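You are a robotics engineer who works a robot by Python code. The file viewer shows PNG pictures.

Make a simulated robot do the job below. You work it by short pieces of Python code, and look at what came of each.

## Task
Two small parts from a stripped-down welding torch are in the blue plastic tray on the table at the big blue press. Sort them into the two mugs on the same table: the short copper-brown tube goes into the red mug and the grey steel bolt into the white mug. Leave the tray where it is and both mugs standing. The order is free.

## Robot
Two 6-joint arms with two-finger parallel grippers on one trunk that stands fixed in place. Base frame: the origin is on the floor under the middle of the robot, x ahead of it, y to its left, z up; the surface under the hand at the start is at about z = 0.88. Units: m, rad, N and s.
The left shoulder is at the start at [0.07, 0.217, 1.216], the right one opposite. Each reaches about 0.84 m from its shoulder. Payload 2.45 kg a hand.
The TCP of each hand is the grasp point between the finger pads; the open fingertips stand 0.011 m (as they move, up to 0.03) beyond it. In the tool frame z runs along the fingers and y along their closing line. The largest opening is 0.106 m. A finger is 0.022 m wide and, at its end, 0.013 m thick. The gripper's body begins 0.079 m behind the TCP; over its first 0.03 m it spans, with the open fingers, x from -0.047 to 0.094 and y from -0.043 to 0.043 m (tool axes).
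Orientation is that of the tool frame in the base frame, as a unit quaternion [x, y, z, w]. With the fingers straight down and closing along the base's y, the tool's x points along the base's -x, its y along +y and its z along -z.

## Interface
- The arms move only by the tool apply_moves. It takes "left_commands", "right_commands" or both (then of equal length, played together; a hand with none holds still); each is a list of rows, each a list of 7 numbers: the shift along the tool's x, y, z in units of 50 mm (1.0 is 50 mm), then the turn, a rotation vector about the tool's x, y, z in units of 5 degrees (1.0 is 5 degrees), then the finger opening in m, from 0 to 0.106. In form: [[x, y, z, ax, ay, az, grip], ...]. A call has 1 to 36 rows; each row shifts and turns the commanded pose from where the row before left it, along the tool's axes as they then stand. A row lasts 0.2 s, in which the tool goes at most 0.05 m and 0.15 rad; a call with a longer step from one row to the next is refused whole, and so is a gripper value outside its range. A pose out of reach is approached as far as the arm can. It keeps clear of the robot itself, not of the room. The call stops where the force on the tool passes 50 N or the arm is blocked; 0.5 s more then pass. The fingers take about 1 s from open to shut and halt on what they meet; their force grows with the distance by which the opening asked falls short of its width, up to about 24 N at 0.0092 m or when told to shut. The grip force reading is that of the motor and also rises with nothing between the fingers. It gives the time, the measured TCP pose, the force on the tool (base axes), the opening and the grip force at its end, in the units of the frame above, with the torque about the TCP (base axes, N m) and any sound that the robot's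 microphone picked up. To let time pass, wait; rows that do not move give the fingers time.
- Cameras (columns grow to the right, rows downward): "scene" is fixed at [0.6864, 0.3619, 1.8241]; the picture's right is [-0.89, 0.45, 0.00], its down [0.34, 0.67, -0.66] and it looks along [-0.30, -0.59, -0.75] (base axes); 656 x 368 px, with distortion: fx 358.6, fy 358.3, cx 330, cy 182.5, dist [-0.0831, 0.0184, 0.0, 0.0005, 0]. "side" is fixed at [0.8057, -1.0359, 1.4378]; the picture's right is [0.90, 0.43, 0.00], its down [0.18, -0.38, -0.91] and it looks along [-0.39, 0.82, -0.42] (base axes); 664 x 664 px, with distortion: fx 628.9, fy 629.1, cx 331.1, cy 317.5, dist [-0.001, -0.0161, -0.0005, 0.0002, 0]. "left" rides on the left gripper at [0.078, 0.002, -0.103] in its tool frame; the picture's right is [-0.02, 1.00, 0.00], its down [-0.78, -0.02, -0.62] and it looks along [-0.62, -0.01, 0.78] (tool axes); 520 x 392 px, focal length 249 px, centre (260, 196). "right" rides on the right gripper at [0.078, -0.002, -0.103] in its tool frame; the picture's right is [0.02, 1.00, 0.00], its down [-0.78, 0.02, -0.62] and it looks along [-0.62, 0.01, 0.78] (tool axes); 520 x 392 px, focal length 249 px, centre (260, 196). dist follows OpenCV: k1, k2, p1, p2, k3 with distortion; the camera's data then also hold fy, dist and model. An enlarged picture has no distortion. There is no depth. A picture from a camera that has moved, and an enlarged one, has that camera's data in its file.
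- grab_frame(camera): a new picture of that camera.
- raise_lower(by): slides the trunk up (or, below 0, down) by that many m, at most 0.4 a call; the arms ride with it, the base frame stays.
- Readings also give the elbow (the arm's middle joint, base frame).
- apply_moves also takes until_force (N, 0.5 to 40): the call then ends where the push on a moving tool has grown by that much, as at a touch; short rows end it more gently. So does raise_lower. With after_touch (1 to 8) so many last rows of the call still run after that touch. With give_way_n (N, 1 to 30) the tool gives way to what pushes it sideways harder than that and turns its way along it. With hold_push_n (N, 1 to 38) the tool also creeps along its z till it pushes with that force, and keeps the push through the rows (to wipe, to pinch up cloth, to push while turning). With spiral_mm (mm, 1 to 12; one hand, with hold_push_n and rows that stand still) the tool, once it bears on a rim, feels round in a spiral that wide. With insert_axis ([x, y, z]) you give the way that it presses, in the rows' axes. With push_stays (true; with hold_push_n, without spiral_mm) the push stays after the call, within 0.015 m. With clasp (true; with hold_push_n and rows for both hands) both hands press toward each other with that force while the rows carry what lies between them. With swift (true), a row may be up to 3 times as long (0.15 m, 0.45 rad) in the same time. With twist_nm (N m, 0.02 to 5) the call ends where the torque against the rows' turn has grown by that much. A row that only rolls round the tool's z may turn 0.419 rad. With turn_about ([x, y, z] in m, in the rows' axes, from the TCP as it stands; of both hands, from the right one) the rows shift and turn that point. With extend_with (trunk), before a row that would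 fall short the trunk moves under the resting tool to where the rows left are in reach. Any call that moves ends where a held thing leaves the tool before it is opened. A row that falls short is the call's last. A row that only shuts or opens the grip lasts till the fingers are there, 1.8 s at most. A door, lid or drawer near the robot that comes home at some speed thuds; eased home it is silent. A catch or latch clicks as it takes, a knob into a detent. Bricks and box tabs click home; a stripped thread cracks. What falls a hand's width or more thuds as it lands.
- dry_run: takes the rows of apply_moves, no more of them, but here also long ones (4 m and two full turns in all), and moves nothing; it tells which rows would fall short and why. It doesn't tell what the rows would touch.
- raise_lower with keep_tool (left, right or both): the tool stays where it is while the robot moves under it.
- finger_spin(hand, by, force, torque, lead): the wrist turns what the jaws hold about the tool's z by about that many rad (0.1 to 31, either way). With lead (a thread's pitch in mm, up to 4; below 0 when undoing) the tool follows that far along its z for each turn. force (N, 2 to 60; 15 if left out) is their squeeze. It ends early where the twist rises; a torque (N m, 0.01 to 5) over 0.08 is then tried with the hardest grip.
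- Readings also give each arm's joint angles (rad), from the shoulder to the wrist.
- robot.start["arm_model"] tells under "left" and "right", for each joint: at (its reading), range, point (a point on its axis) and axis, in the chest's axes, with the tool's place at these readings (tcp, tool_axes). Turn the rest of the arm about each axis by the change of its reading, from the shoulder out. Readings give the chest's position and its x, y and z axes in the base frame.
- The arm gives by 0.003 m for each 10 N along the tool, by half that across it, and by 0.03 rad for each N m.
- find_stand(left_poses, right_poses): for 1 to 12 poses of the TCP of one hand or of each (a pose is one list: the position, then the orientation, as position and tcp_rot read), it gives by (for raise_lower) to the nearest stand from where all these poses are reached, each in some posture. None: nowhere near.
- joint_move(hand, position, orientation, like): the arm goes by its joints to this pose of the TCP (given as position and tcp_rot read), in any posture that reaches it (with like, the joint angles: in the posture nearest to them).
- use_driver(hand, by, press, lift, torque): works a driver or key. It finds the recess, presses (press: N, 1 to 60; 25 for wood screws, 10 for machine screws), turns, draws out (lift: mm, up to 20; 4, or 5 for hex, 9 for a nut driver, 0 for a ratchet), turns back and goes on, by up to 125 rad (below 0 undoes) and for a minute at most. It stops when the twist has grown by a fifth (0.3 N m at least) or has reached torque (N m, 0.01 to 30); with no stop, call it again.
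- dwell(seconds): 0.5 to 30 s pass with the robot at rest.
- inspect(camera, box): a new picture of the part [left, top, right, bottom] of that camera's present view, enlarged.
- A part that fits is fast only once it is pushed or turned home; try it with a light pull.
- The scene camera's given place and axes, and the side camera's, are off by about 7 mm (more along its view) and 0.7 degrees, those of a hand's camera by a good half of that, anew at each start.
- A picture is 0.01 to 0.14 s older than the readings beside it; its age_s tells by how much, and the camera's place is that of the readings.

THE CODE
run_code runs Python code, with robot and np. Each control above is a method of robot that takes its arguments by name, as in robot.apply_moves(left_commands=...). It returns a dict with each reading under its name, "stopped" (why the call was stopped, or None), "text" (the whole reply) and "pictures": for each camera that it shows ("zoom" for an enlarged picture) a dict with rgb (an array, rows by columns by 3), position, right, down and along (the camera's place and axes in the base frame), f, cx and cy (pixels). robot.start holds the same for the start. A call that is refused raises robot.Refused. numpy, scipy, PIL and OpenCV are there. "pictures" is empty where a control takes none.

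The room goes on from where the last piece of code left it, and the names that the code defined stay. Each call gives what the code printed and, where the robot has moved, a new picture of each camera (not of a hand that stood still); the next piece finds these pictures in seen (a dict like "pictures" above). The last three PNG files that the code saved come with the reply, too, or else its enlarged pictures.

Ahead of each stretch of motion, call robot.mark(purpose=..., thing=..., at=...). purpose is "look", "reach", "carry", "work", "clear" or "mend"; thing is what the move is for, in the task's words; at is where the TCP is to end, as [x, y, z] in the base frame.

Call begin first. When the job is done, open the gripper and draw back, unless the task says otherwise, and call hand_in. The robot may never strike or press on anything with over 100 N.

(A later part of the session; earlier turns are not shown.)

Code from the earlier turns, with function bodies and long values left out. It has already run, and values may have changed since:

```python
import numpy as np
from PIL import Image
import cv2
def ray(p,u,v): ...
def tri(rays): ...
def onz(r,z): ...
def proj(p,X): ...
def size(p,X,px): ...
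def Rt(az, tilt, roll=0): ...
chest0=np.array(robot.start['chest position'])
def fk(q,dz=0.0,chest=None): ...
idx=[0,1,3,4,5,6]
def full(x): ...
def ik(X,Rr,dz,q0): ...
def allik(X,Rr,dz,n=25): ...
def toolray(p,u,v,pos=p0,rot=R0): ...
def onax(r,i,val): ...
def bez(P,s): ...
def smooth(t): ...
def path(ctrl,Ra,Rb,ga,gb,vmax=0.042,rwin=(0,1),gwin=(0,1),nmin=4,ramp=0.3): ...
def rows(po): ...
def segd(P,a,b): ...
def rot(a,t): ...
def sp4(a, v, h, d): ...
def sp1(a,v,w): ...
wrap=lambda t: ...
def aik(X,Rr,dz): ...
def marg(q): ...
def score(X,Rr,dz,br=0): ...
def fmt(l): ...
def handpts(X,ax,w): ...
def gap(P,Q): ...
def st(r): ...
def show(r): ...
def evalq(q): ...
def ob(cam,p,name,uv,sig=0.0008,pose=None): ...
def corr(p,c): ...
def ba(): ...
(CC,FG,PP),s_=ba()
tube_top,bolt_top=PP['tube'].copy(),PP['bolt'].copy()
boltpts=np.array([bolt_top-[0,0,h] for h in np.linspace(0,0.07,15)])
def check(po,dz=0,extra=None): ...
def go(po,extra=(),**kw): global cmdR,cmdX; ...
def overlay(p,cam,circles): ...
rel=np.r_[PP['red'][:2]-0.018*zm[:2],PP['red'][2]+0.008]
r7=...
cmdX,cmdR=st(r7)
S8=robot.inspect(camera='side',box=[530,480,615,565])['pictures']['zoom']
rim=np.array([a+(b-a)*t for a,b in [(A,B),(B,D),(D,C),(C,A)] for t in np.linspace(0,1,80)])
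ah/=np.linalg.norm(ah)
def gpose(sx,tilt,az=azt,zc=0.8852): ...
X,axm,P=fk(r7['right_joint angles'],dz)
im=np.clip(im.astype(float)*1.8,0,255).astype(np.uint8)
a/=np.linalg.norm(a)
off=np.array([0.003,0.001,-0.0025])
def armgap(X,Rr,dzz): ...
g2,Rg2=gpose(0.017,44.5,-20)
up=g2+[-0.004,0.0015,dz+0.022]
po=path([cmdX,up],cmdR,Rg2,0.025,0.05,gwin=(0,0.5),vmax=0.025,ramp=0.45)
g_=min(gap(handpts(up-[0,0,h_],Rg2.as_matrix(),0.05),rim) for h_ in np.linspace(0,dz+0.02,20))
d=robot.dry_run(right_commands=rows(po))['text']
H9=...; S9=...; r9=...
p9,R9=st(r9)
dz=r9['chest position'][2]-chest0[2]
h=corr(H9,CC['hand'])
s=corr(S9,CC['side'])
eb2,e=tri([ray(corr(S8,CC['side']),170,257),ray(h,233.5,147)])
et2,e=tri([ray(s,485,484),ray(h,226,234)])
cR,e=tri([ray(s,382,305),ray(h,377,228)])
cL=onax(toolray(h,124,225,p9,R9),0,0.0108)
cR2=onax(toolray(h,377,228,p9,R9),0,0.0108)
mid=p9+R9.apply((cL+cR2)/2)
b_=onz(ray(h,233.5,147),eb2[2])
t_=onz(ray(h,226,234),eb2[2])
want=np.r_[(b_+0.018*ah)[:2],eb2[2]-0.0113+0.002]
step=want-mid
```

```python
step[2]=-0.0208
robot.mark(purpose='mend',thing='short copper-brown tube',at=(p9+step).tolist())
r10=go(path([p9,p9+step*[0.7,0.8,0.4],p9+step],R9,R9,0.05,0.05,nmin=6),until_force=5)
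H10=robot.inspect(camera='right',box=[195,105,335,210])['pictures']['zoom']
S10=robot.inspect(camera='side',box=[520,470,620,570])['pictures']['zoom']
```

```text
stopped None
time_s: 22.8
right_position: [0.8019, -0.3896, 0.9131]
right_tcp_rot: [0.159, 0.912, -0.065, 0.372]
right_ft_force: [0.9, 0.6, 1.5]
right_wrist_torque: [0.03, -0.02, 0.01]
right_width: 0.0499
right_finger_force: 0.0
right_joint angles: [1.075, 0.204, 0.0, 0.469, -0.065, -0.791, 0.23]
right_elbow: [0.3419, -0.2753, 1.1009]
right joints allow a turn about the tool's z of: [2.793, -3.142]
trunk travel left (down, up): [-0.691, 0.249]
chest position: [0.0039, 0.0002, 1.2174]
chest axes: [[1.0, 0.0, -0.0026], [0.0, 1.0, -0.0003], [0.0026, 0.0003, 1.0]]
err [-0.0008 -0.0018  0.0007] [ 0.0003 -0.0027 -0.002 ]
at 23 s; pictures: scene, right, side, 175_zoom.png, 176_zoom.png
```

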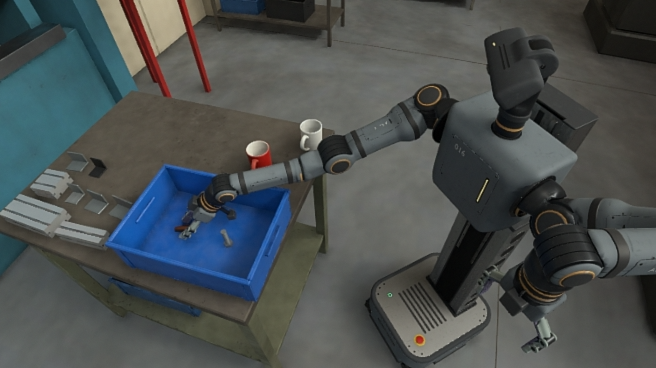

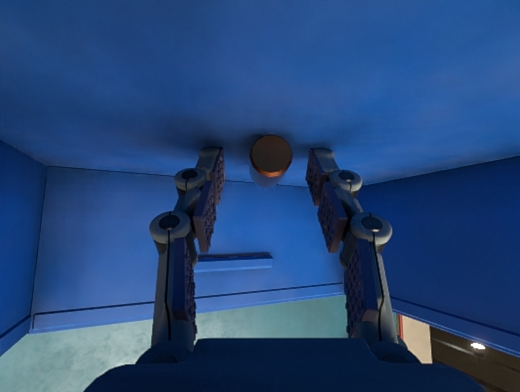

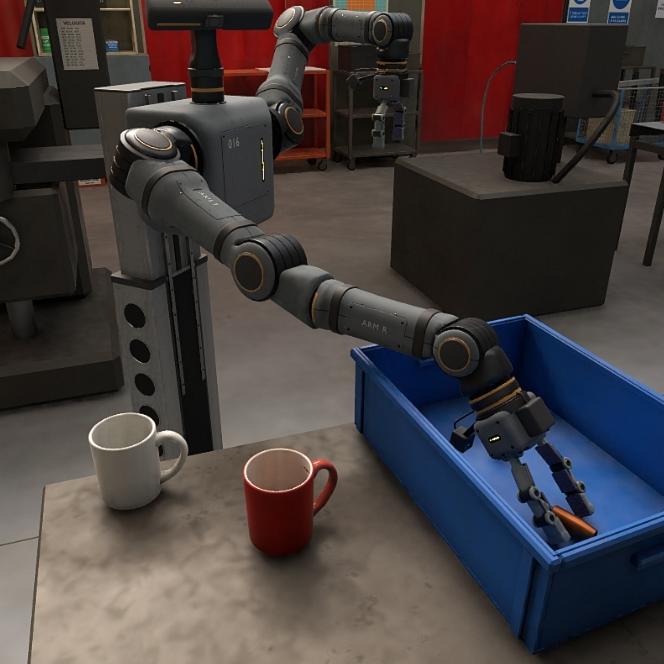

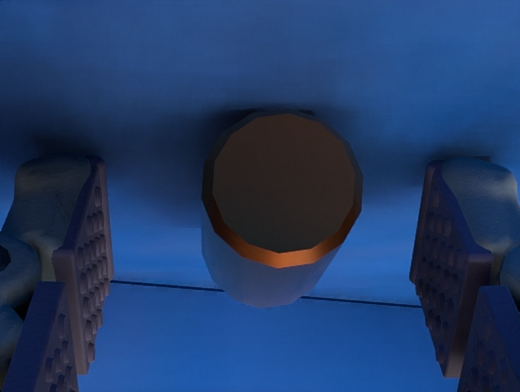

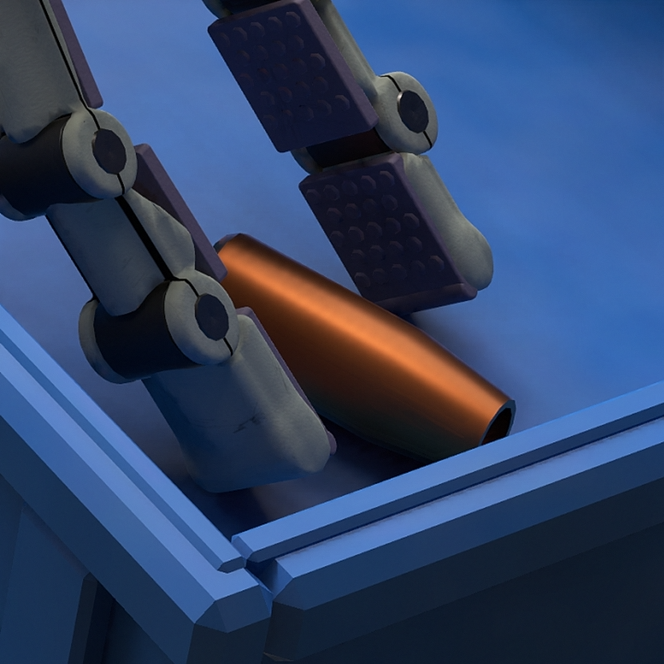

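```python
p10,R10=st(r10);t_=p10+R10.apply([0,0.0008,0])+[0,0,0.0004]
robot.mark(purpose='mend',thing='short copper-brown tube',at=t_.tolist())
r11=go([(p10,R10,0.05),(t_,R10,0.04),(t_,R10,0.0)])
H11=robot.inspect(camera='right',box=[195,105,335,210])['pictures']['zoom']
S11=robot.inspect(camera='side',box=[520,470,620,570])['pictures']['zoom']
```

```text
stopped None
time_s: 28.9
right_position: [0.8047, -0.388, 0.9127]
right_tcp_rot: [0.159, 0.912, -0.065, 0.372]
right_ft_force: [1.9, 0.3, 3.2]
right_wrist_torque: [0.01, -0.08, 0.0]
right_width: 0.0217
right_finger_force: 23.6
right_joint angles: [1.091, 0.202, 0.0, 0.443, -0.066, -0.778, 0.23]
right_elbow: [0.3433, -0.2711, 1.1075]
right joints allow a turn about the tool's z of: [2.793, -3.142]
trunk travel left (down, up): [-0.691, 0.249]
chest position: [0.004, 0.0005, 1.2174]
chest axes: [[1.0, 0.0001, -0.0026], [-0.0001, 1.0, -0.0006], [0.0026, 0.0006, 1.0]]
err [ 0.0025  0.0008 -0.0008] [0. 0. 0.]
at 29 s; pictures: scene, right, side, 179_zoom.png, 180_zoom.png
```

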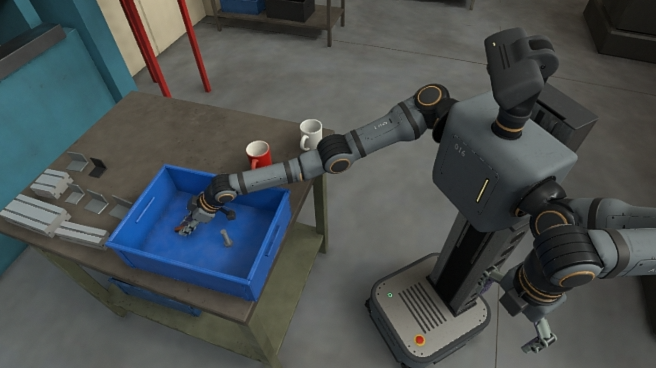

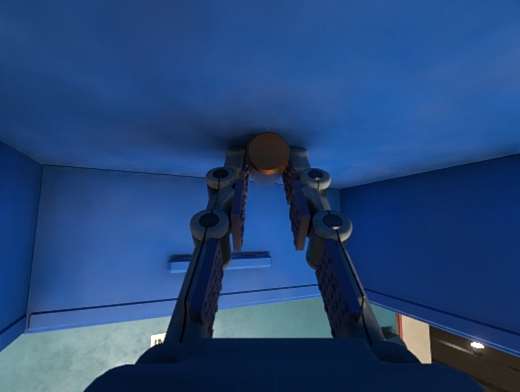

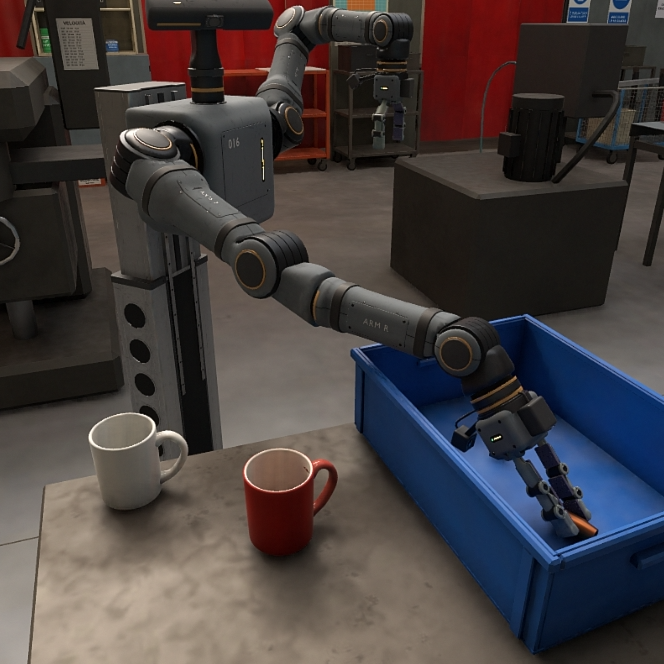

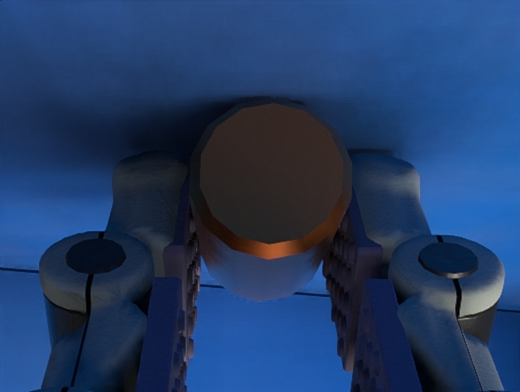

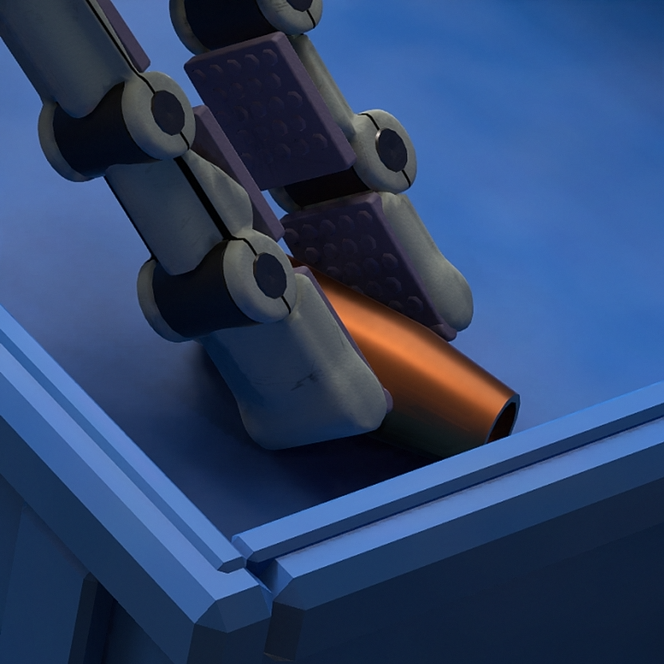

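```python
p11,R11=st(r11)
robot.mark(purpose='carry',thing='short copper-brown tube',at=rel.tolist())
r12=go(path([p11,p11+[0,0,0.012],p11+[-0.008,0.003,0.026]],R11,R11,0.0,0.0,nmin=4))
H12=robot.inspect(camera='right',box=[195,105,335,210])['pictures']['zoom']
S12=robot.inspect(camera='side',box=[520,455,620,555])['pictures']['zoom']
```

```text
stopped None
time_s: 30.1
right_position: [0.7949, -0.3866, 0.9375]
right_tcp_rot: [0.159, 0.913, -0.065, 0.371]
right_ft_force: [0.1, -0.9, -0.4]
right_wrist_torque: [-0.01, 0.03, 0.0]
right_width: 0.0217
right_finger_force: 23.5
right_joint angles: [0.998, 0.211, 0.0, 0.688, -0.042, -0.935, 0.223]
right_elbow: [0.331, -0.2801, 1.0837]
right joints allow a turn about the tool's z of: [2.793, -3.142]
trunk travel left (down, up): [-0.691, 0.249]
chest position: [0.0043, 0.0, 1.2173]
chest axes: [[1.0, 0.0, -0.0029], [0.0, 1.0, -0.0002], [0.0029, 0.0002, 1.0]]
err [-0.0018 -0.0016 -0.0012] [0.0004 0.0026 0.0002]
at 30 s; pictures: scene, right, side, 183_zoom.png, 184_zoom.png
```

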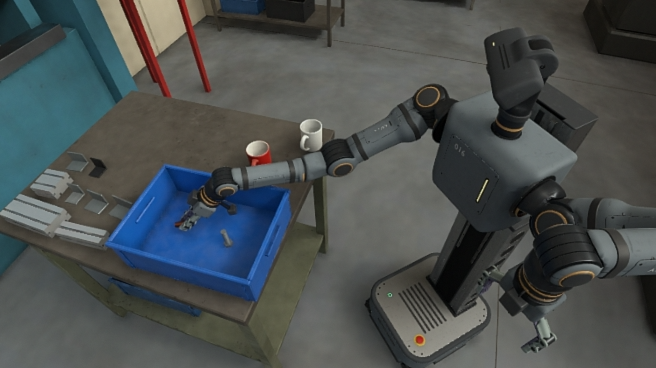

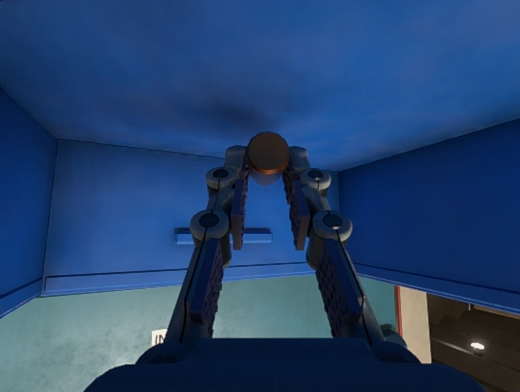

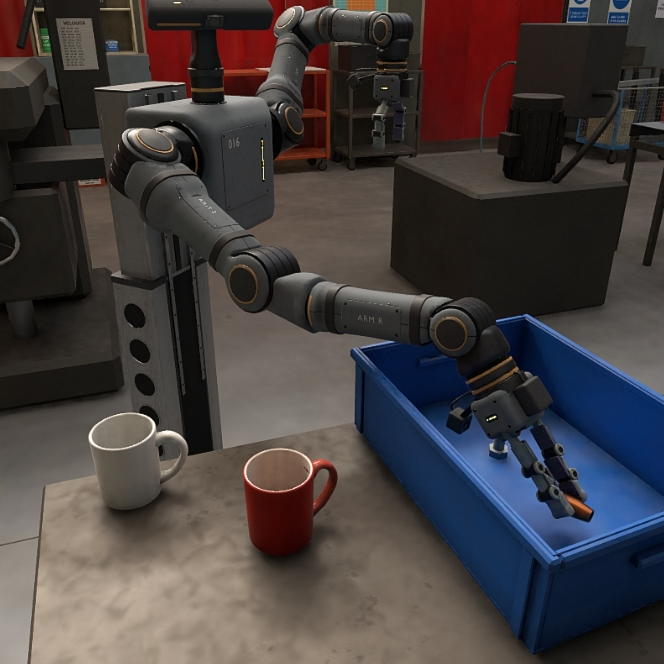

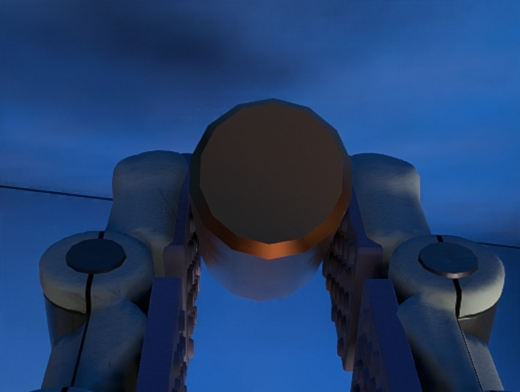

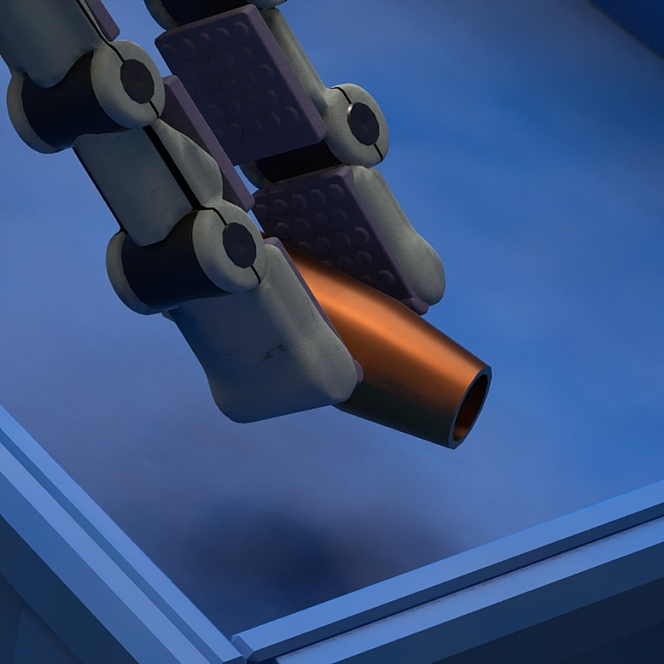

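```python
tb,tt_=R11.inv().apply(eb2-p11),R11.inv().apply(et2-p11);print(tb,tt_)
Rm=Rt(-20,3);zm=Rm.apply([0,0,1]);rel=np.r_[PP['red'][:2]-0.018*zm[:2],PP['red'][2]+0.007]
robot.mark(purpose='carry',thing='short copper-brown tube',at=rel.tolist())
r13=robot.raise_lower(by=0.125);show(r13);dz=r13['chest position'][2]-chest0[2]
H13=robot.inspect(camera='right',box=[195,105,335,210])['pictures']['zoom']
a,Ra=st(r13)
hov=rel+[0,0,0.03]
po=path([a,a+[-0.04,-0.015,0.04],hov+[0.03,0.01,0.11],hov+[-0.008,-0.006,0.095],hov+[0,0,0.05],hov],Ra,Rm,0.0,0.0,rwin=(0.03,0.97),vmax=0.032,ramp=0.45)
check(po,dz,lambda X,Rr,H:'tip %s rim %.3f'%((X+Rr.apply(tt_)-PP['red']).round(3),gap((X+Rr.apply(tt_))[None],rim)-0.01))
print(robot.dry_run(right_commands=rows(po))['text'])
```

```text
[0.02   0.0008 0.0052] [-0.0186  0.0006  0.0422]
stopped None
time_s: 32.3
right_position: [0.7957, -0.3854, 1.0629]
right_tcp_rot: [0.159, 0.912, -0.065, 0.372]
right_ft_force: [0.0, -0.3, -0.9]
right_wrist_torque: [-0.02, 0.0, 0.05]
right_width: 0.0217
right_finger_force: 24.3
right_joint angles: [0.995, 0.211, 0.0, 0.693, -0.042, -0.935, 0.223]
right_elbow: [0.3275, -0.2779, 1.2072]
trunk travel left (down, up): [-0.816, 0.124]
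chest position: [0.0041, 0.0006, 1.3428]
chest axes: [[1.0, 0.0, -0.0031], [0.0, 1.0, -0.0004], [0.0031, 0.0004, 1.0]]
[ 0.796 -0.385  1.063] g 0.000 [ 1.02  0.21  0.64 -0.05 -0.91  0.23] rim: arm 0.153 hand 0.092 | mug arm 0.239 | low 1.032 tip [0.33  0.141 0.072] rim 0.096
[ 0.793 -0.386  1.065] g 0.000 [ 1.    0.21  0.68 -0.05 -0.93  0.23] rim: arm 0.152 hand 0.092 | mug arm 0.238 | low 1.034 tip [0.328 0.14  0.074] rim 0.098
[ 0.789 -0.388  1.068] g 0.000 [ 0.98  0.22  0.73 -0.04 -0.96  0.22] rim: arm 0.150 hand 0.092 | mug arm 0.236 | low 1.037 tip [0.324 0.138 0.077] rim 0.100
[ 0.783 -0.391  1.072] g 0.000 [ 0.94  0.23  0.8  -0.02 -0.99  0.22] rim: arm 0.148 hand 0.091 | mug arm 0.233 | low 1.041 tip [0.317 0.135 0.081] rim 0.105
[ 0.773 -0.396  1.076] g 0.000 [ 0.9   0.25  0.89  0.01 -1.04  0.21] rim: arm 0.147 hand 0.089 | mug arm 0.229 | low 1.045 tip [0.307 0.13  0.085] rim 0.110
[ 0.759 -0.403  1.081] g 0.000 [ 0.85  0.28  0.99  0.04 -1.11  0.2 ] rim: arm 0.148 hand 0.090 | mug arm 0.224 | low 1.050 tip [0.293 0.123 0.09 ] rim 0.117
[ 0.741 -0.413  1.086] g 0.000 [ 0.81  0.31  1.09  0.09 -1.19  0.2 ] rim: arm 0.152 hand 0.085 | mug arm 0.219 | low 1.055 tip [0.275 0.114 0.094] rim 0.103
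[ 0.719 -0.425  1.091] g 0.000 [ 0.77  0.37  1.17  0.15 -1.28  0.19] rim: arm 0.162 hand 0.070 | mug arm 0.210 | low 1.059 tip [0.252 0.102 0.097] rim 0.085
[ 0.694 -0.438  1.096] g 0.000 [ 0.74  0.43  1.24  0.23 -1.38  0.18] rim: arm 0.177 hand 0.059 | mug arm 0.197 | low 1.063 tip [0.226 0.089 0.099] rim 0.068
[ 0.667 -0.453  1.099] g 0.000 [ 0.72  0.49  1.29  0.31 -1.49  0.18] rim: arm 0.195 hand 0.058 | mug arm 0.186 | low 1.066 tip [0.197 0.075 0.099] rim 0.057
[ 0.639 -0.469  1.102] g 0.000 [ 0.71  0.56  1.31  0.39 -1.6   0.17] rim: arm 0.215 hand 0.063 | mug arm 0.178 | low 1.068 tip [0.167 0.06  0.098] rim 0.056
[ 0.611 -0.484  1.103] g 0.000 [ 0.7   0.63  1.32  0.47 -1.69  0.16] rim: arm 0.235 hand 0.079 | mug arm 0.173 | low 1.069 tip [0.136 0.046 0.096] rim 0.068
[ 0.583 -0.499  1.102] g 0.000 [ 0.68  0.7   1.31  0.55 -1.77  0.15] rim: arm 0.254 hand 0.098 | mug arm 0.171 | low 1.069 tip [0.106 0.031 0.092] rim 0.088
[ 0.556 -0.514  1.098] g 0.000 [ 0.66  0.76  1.31  0.62 -1.83  0.14] rim: arm 0.272 hand 0.118 | mug arm 0.169 | low 1.066 tip [0.076 0.018 0.086] rim 0.111
[ 0.532 -0.527  1.09 ] g 0.000 [ 0.61  0.82  1.31  0.69 -1.86  0.13] rim: arm 0.286 hand 0.138 | mug arm 0.168 | low 1.058 tip [0.049 0.006 0.077] rim 0.132
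[ 0.514 -0.536  1.075] g 0.000 [ 0.56  0.86  1.3   0.75 -1.85  0.13] rim: arm 0.289 hand 0.151 | mug arm 0.165 | low 1.044 tip [ 0.03  -0.003  0.061] rim 0.147
[ 0.506 -0.54   1.056] g 0.000 [ 0.52  0.86  1.28  0.76 -1.83  0.12] rim: arm 0.279 hand 0.155 | mug arm 0.158 | low 1.025 tip [ 0.021 -0.006  0.042] rim 0.154
[ 0.505 -0.54   1.04 ] g 0.000 [ 0.51  0.85  1.26  0.75 -1.8   0.1 ] rim: arm 0.266 hand 0.154 | mug arm 0.152 | low 1.009 tip [ 0.019 -0.007  0.025] rim 0.155
[ 0.505 -0.54   1.028] g 0.000 [ 0.5   0.83  1.24  0.73 -1.78  0.09] rim: arm 0.256 hand 0.151 | mug arm 0.147 | low 0.997 tip [ 0.019 -0.006  0.013] rim 0.156
[ 0.505 -0.54   1.019] g 0.000 [ 0.49  0.83  1.23  0.73 -1.76  0.09] rim: arm 0.249 hand 0.150 | mug arm 0.144 | low 0.989 tip [ 0.019 -0.006  0.005] rim 0.157
[ 0.505 -0.54   1.014] g 0.000 [ 0.49  0.82  1.22  0.72 -1.75  0.09] rim: arm 0.245 hand 0.149 | mug arm 0.141 | low 0.984 tip [ 0.019 -0.006 -0.001] rim 0.158
[ 0.505 -0.54   1.011] g 0.000 [ 0.48  0.82  1.22  0.72 -1.75  0.09] rim: arm 0.242 hand 0.146 | mug arm 0.140 | low 0.980 tip [ 0.019 -0.006 -0.004] rim 0.159
every row is in reach
at 32 s; pictures: scene, right, left, side, 187_zoom.png
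```

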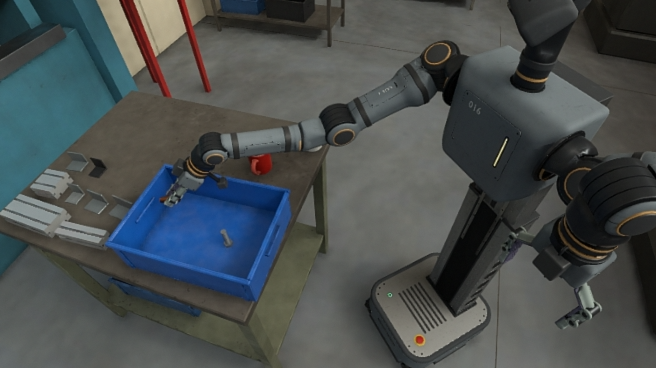

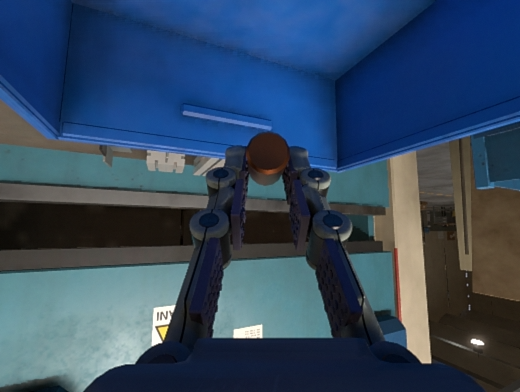

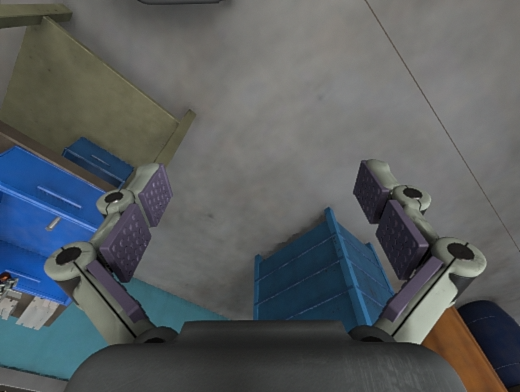

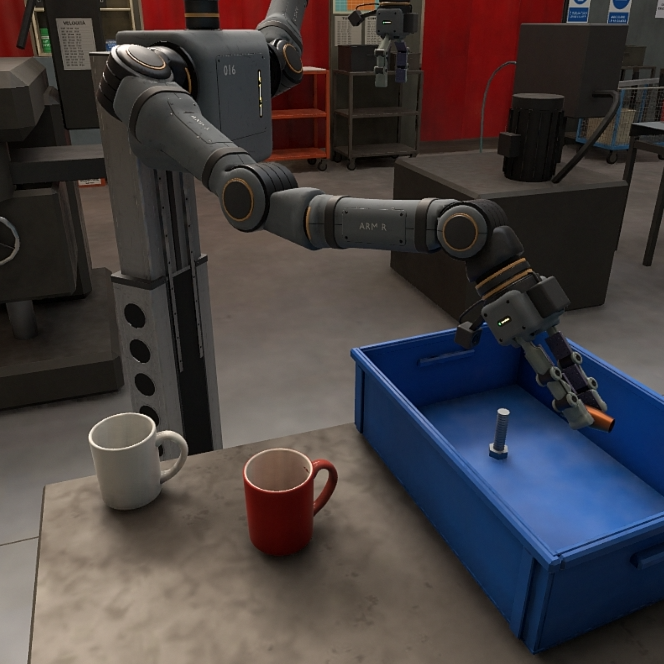

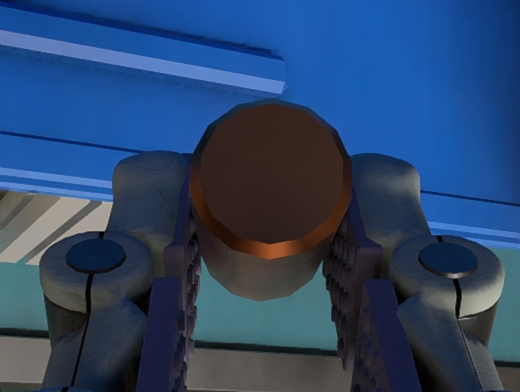

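```python
robot.mark(purpose='carry',thing='short copper-brown tube',at=rel.tolist())
r14=go(po)
H14=robot.inspect(camera='right',box=[165,60,365,210])['pictures']['zoom']
S14=robot.inspect(camera='side',box=[210,380,350,520])['pictures']['zoom']
```

```text
stopped None
time_s: 37.2
right_position: [0.5045, -0.5394, 1.0113]
right_tcp_rot: [0.173, 0.985, -0.003, 0.027]
right_ft_force: [0.1, -0.4, -1.0]
right_wrist_torque: [0.01, 0.02, 0.0]
right_width: 0.0217
right_finger_force: 24.0
right_joint angles: [0.466, 0.833, 0.0, 1.239, 0.742, -1.747, 0.099]
right_elbow: [0.1856, -0.4358, 1.1767]
right joints allow a turn about the tool's z of: [2.793, -2.967]
trunk travel left (down, up): [-0.816, 0.124]
chest position: [0.0029, -0.0012, 1.3416]
chest axes: [[1.0, 0.0, -0.0021], [0.0, 1.0, 0.0006], [0.0021, -0.0006, 1.0]]
err [-0.0004  0.0007  0.0006] [ 0.0026 -0.0029  0.0014]
at 37 s; pictures: scene, right, side, 191_zoom.png, 192_zoom.png
```

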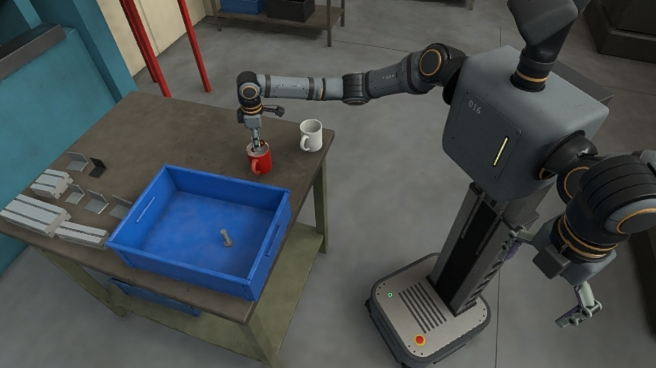

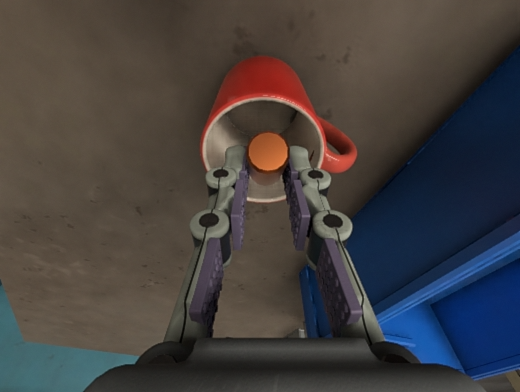

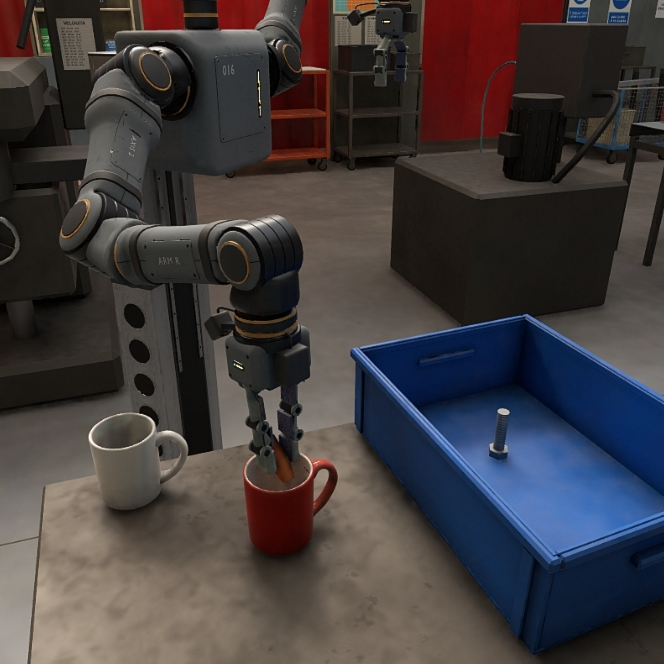

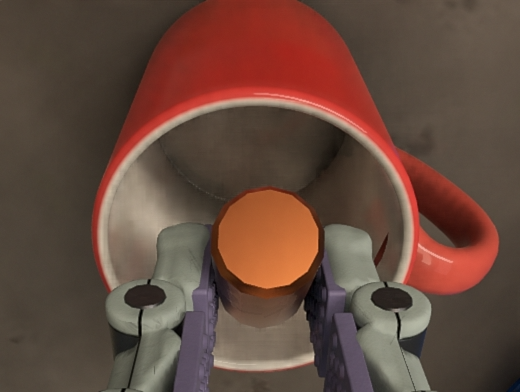

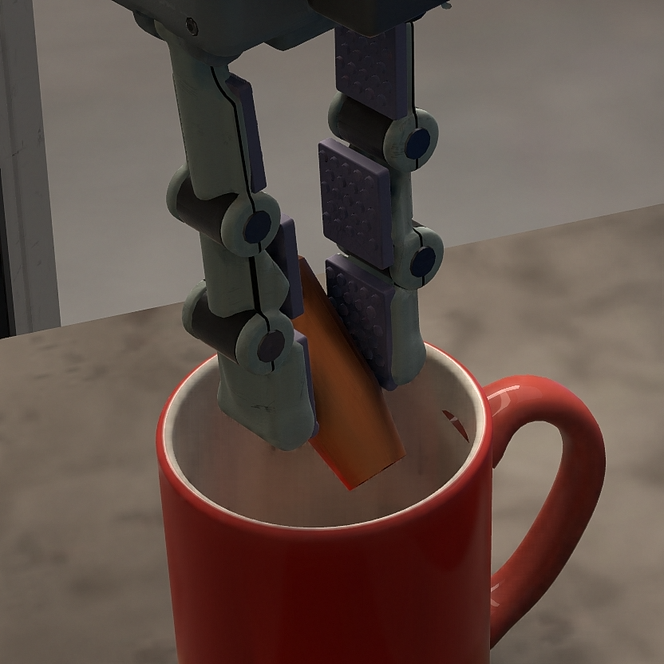

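```python
p14,R14=st(r14);h=corr(H14,CC['hand']);s=corr(S14,CC['side'])
def circ(P):
    P=np.array(P)[:,:2];x=np.linalg.lstsq(np.c_[2*P,np.ones(len(P))],(P**2).sum(1),rcond=None)[0];r=np.sqrt(x[2]+x[:2]@x[:2]);return x[:2],r,np.abs(np.linalg.norm(P-x[:2],axis=1)-r).max()
hp=[(262,106),(200,115),(140,157),(109,230),(114,275),(240,362),(290,360),(395,275),(402,230),(380,165),(325,121)]
sp=[(171,430),(190,387),(200,487),(260,520),(325,528),(400,513),(455,478),(477,425),(460,381)]
for z in (0.972,0.974,0.976): print(z,circ([onz(ray(h,*u),z) for u in hp]),circ([onz(ray(s,*u),z) for u in sp]))
kn=[p14+R14.apply(onax(toolray(h,*u,p14,R14),0,0.0123)) for u in [(145,296),(392,298)]];print('knuckle +x mid',np.mean(kn,0),R14.inv().apply(np.mean(kn,0)-p14))
print('outer',[onax(toolray(h,*u,p14,R14),0,0.009) for u in [(106,310),(432,313)]],'tip outer',[onax(toolray(h,*u,p14,R14),0,0.008) for u in [(157,238),(371,240)]])
kn=[onax(toolray(s,*u,p14,R14),0,-0.0123) for u in [(271,347),(423,261)]];print('side knuckles',kn)
print('floor',circ([onz(ray(h,*u),0.884) for u in [(162,150),(178,178),(210,197),(320,190),(340,160)]]))
```

```text
0.972 (array([ 0.5095, -0.5414]), np.float64(0.03733074061881634), np.float64(0.0005237987867944618)) (array([ 0.5051, -0.5383]), np.float64(0.0366228074154439), np.float64(0.0010202539059759944))
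0.974 (array([ 0.5083, -0.541 ]), np.float64(0.03679821576508166), np.float64(0.0005163267712927216)) (array([ 0.5064, -0.5405]), np.float64(0.03646327671334997), np.float64(0.0010158096311345122))
0.976 (array([ 0.507 , -0.5407]), np.float64(0.03626569091133674), np.float64(0.0005088547558023751)) (array([ 0.5077, -0.5427]), np.float64(0.03630374601124365), np.float64(0.0010113653562808314))
knuckle +x mid [ 0.4932 -0.534   1.0143] [ 0.0123  0.0012 -0.0036]
outer [array([ 0.009 , -0.0296, -0.0038]), array([ 0.009 ,  0.0326, -0.0035])] tip outer [array([ 0.008 , -0.0232,  0.0266]), array([0.008 , 0.0257, 0.027 ])]
side knuckles [array([-0.0123, -0.0231, -0.0025]), array([-0.0123,  0.0232, -0.0027])]
floor (array([ 0.5109, -0.5403]), np.float64(0.035724164417502), np.float64(0.0012481400951647528))
at 37 s; pictures: none, as the robot has not moved
```

```python
red=np.array([0.5073,-0.5414,0.975]);rel=np.r_[red[:2]-0.01*zm[:2],0.9785]
robot.mark(purpose='carry',thing='short copper-brown tube',at=rel.tolist())
r15=go(path([p14,np.r_[rel[:2],1.0],rel],R14,R14,0.0,0.0,nmin=5))
if r15['stopped'] is None and np.linalg.norm(r15['right_ft_force'])<4:
    robot.mark(purpose='clear',thing='short copper-brown tube',at=rel.tolist())
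    r16=robot.apply_moves(right_commands=[[0,0,0,0,0,0,0.03]]);show(r16)
H16=robot.inspect(camera='right',box=[165,80,365,230])['pictures']['zoom']
S16=robot.inspect(camera='side',box=[210,390,350,530])['pictures']['zoom']
```

```text
stopped None
time_s: 38.6
right_position: [0.5048, -0.5418, 0.9771]
right_tcp_rot: [0.175, 0.984, -0.003, 0.027]
right_ft_force: [0.1, -0.5, -0.5]
right_wrist_torque: [-0.01, -0.02, 0.0]
right_width: 0.0217
right_finger_force: 24.2
right_joint angles: [0.452, 0.792, 0.0, 1.171, 0.703, -1.672, 0.065]
right_elbow: [0.1835, -0.4283, 1.1671]
right joints allow a turn about the tool's z of: [2.793, -2.967]
trunk travel left (down, up): [-0.816, 0.124]
chest position: [0.003, -0.0013, 1.3416]
chest axes: [[1.0, 0.0, -0.0022], [0.0, 1.0, 0.0006], [0.0022, -0.0006, 1.0]]
err [-0.002  -0.0006 -0.0014] [ 0.0001 -0.0001 -0.0043]
stopped None
time_s: 39.4
right_position: [0.505, -0.5419, 0.9768]
right_tcp_rot: [0.174, 0.984, -0.003, 0.026]
right_ft_force: [-0.4, -0.4, 0.8]
right_mean force: [-0.14, 0.05, -0.24]
right_wrist_torque: [0.03, 0.0, 0.0]
right_width: 0.0296
right_finger_force: 0.0
right_joint angles: [0.454, 0.791, 0.0, 1.168, 0.702, -1.672, 0.063]
right_elbow: [0.187, -0.4277, 1.166]
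right joints allow a turn about the tool's z of: [2.793, -2.967]
trunk travel left (down, up): [-0.816, 0.124]
chest position: [0.0028, -0.0011, 1.3416]
chest axes: [[1.0, 0.0, -0.002], [0.0, 1.0, 0.0005], [0.002, -0.0005, 1.0]]
at 40 s; pictures: scene, right, side, 196_zoom.png, 197_zoom.png
```

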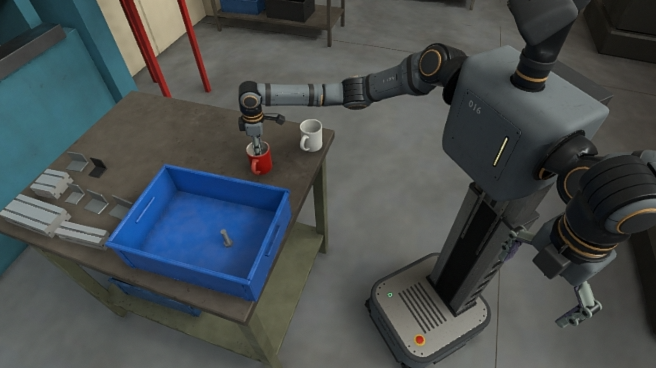

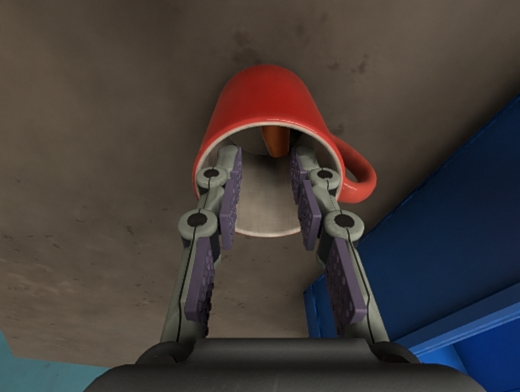

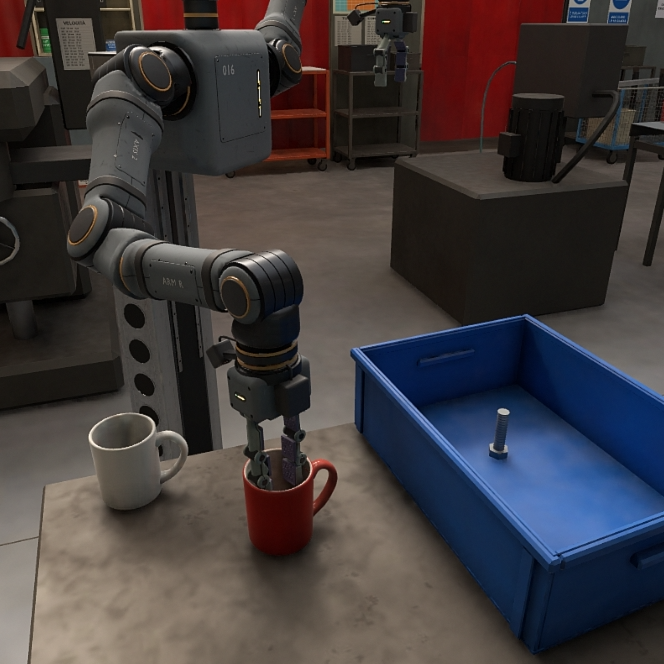

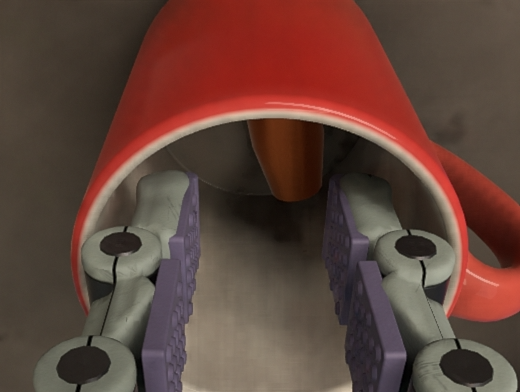

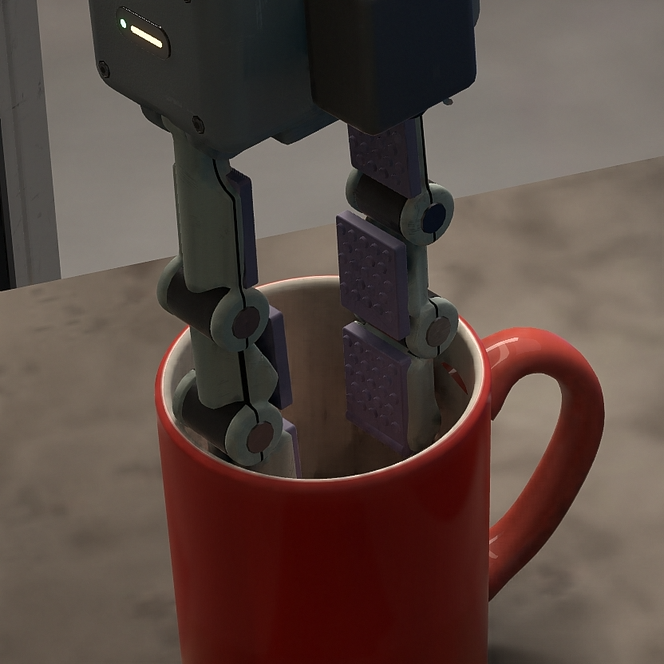

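```python
p16,R16=st(r16);dz=r16['chest position'][2]-chest0[2]
white=np.array([0.295,-0.561,0.976]);bg=bolt_top-[0,0,0.013];GZ=0.0165
for tilt in (22,24,26,28):
    print(tilt,'grasp rim gap',[(az,round(gap(handpts(bg-Rt(az,tilt).apply([0,0,GZ]),Rt(az,tilt).as_matrix(),0.045),rim),3)) for az in (-15,-8,0,5)])
    for z in (1.05,1.06):
        print('   z',z,[(az,round(float(score(np.r_[white[:2],z]-Rt(az,tilt).apply([0,0,GZ])+0.007*np.array([np.cos(np.radians(az)),np.sin(np.radians(az)),0])-off,Rt(az,tilt),0.246)),2)) for az in (-130,-140,-150,-160,-170)])
```

```text
22 grasp rim gap [(-15, np.float64(0.028)), (-8, np.float64(0.032)), (0, np.float64(0.04)), (5, np.float64(0.042))]
   z 1.05 [(-130, -1.0), (-140, -1.0), (-150, -1.0), (-160, 0.14), (-170, 0.22)]
   z 1.06 [(-130, -1.0), (-140, -1.0), (-150, -1.0), (-160, -1.0), (-170, 0.1)]
24 grasp rim gap [(-15, np.float64(0.022)), (-8, np.float64(0.026)), (0, np.float64(0.035)), (5, np.float64(0.038))]
   z 1.05 [(-130, -1.0), (-140, -1.0), (-150, 0.18), (-160, 0.27), (-170, 0.31)]
   z 1.06 [(-130, -1.0), (-140, -1.0), (-150, -1.0), (-160, 0.19), (-170, 0.26)]
26 grasp rim gap [(-15, np.float64(0.016)), (-8, np.float64(0.021)), (0, np.float64(0.03)), (5, np.float64(0.033))]
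   z 1.05 [(-130, -1.0), (-140, 0.18), (-150, 0.3), (-160, 0.27), (-170, 0.22)]
   z 1.06 [(-130, -1.0), (-140, -1.0), (-150, 0.22), (-160, 0.29), (-170, 0.23)]
28 grasp rim gap [(-15, np.float64(0.01)), (-8, np.float64(0.015)), (0, np.float64(0.026)), (5, np.float64(0.029))]
   z 1.05 [(-130, 0.11), (-140, 0.3), (-150, 0.25), (-160, 0.19), (-170, 0.15)]
   z 1.06 [(-130, -1.0), (-140, 0.21), (-150, 0.27), (-160, 0.19), (-170, 0.15)]
at 40 s; pictures: none, as the robot has not moved
```

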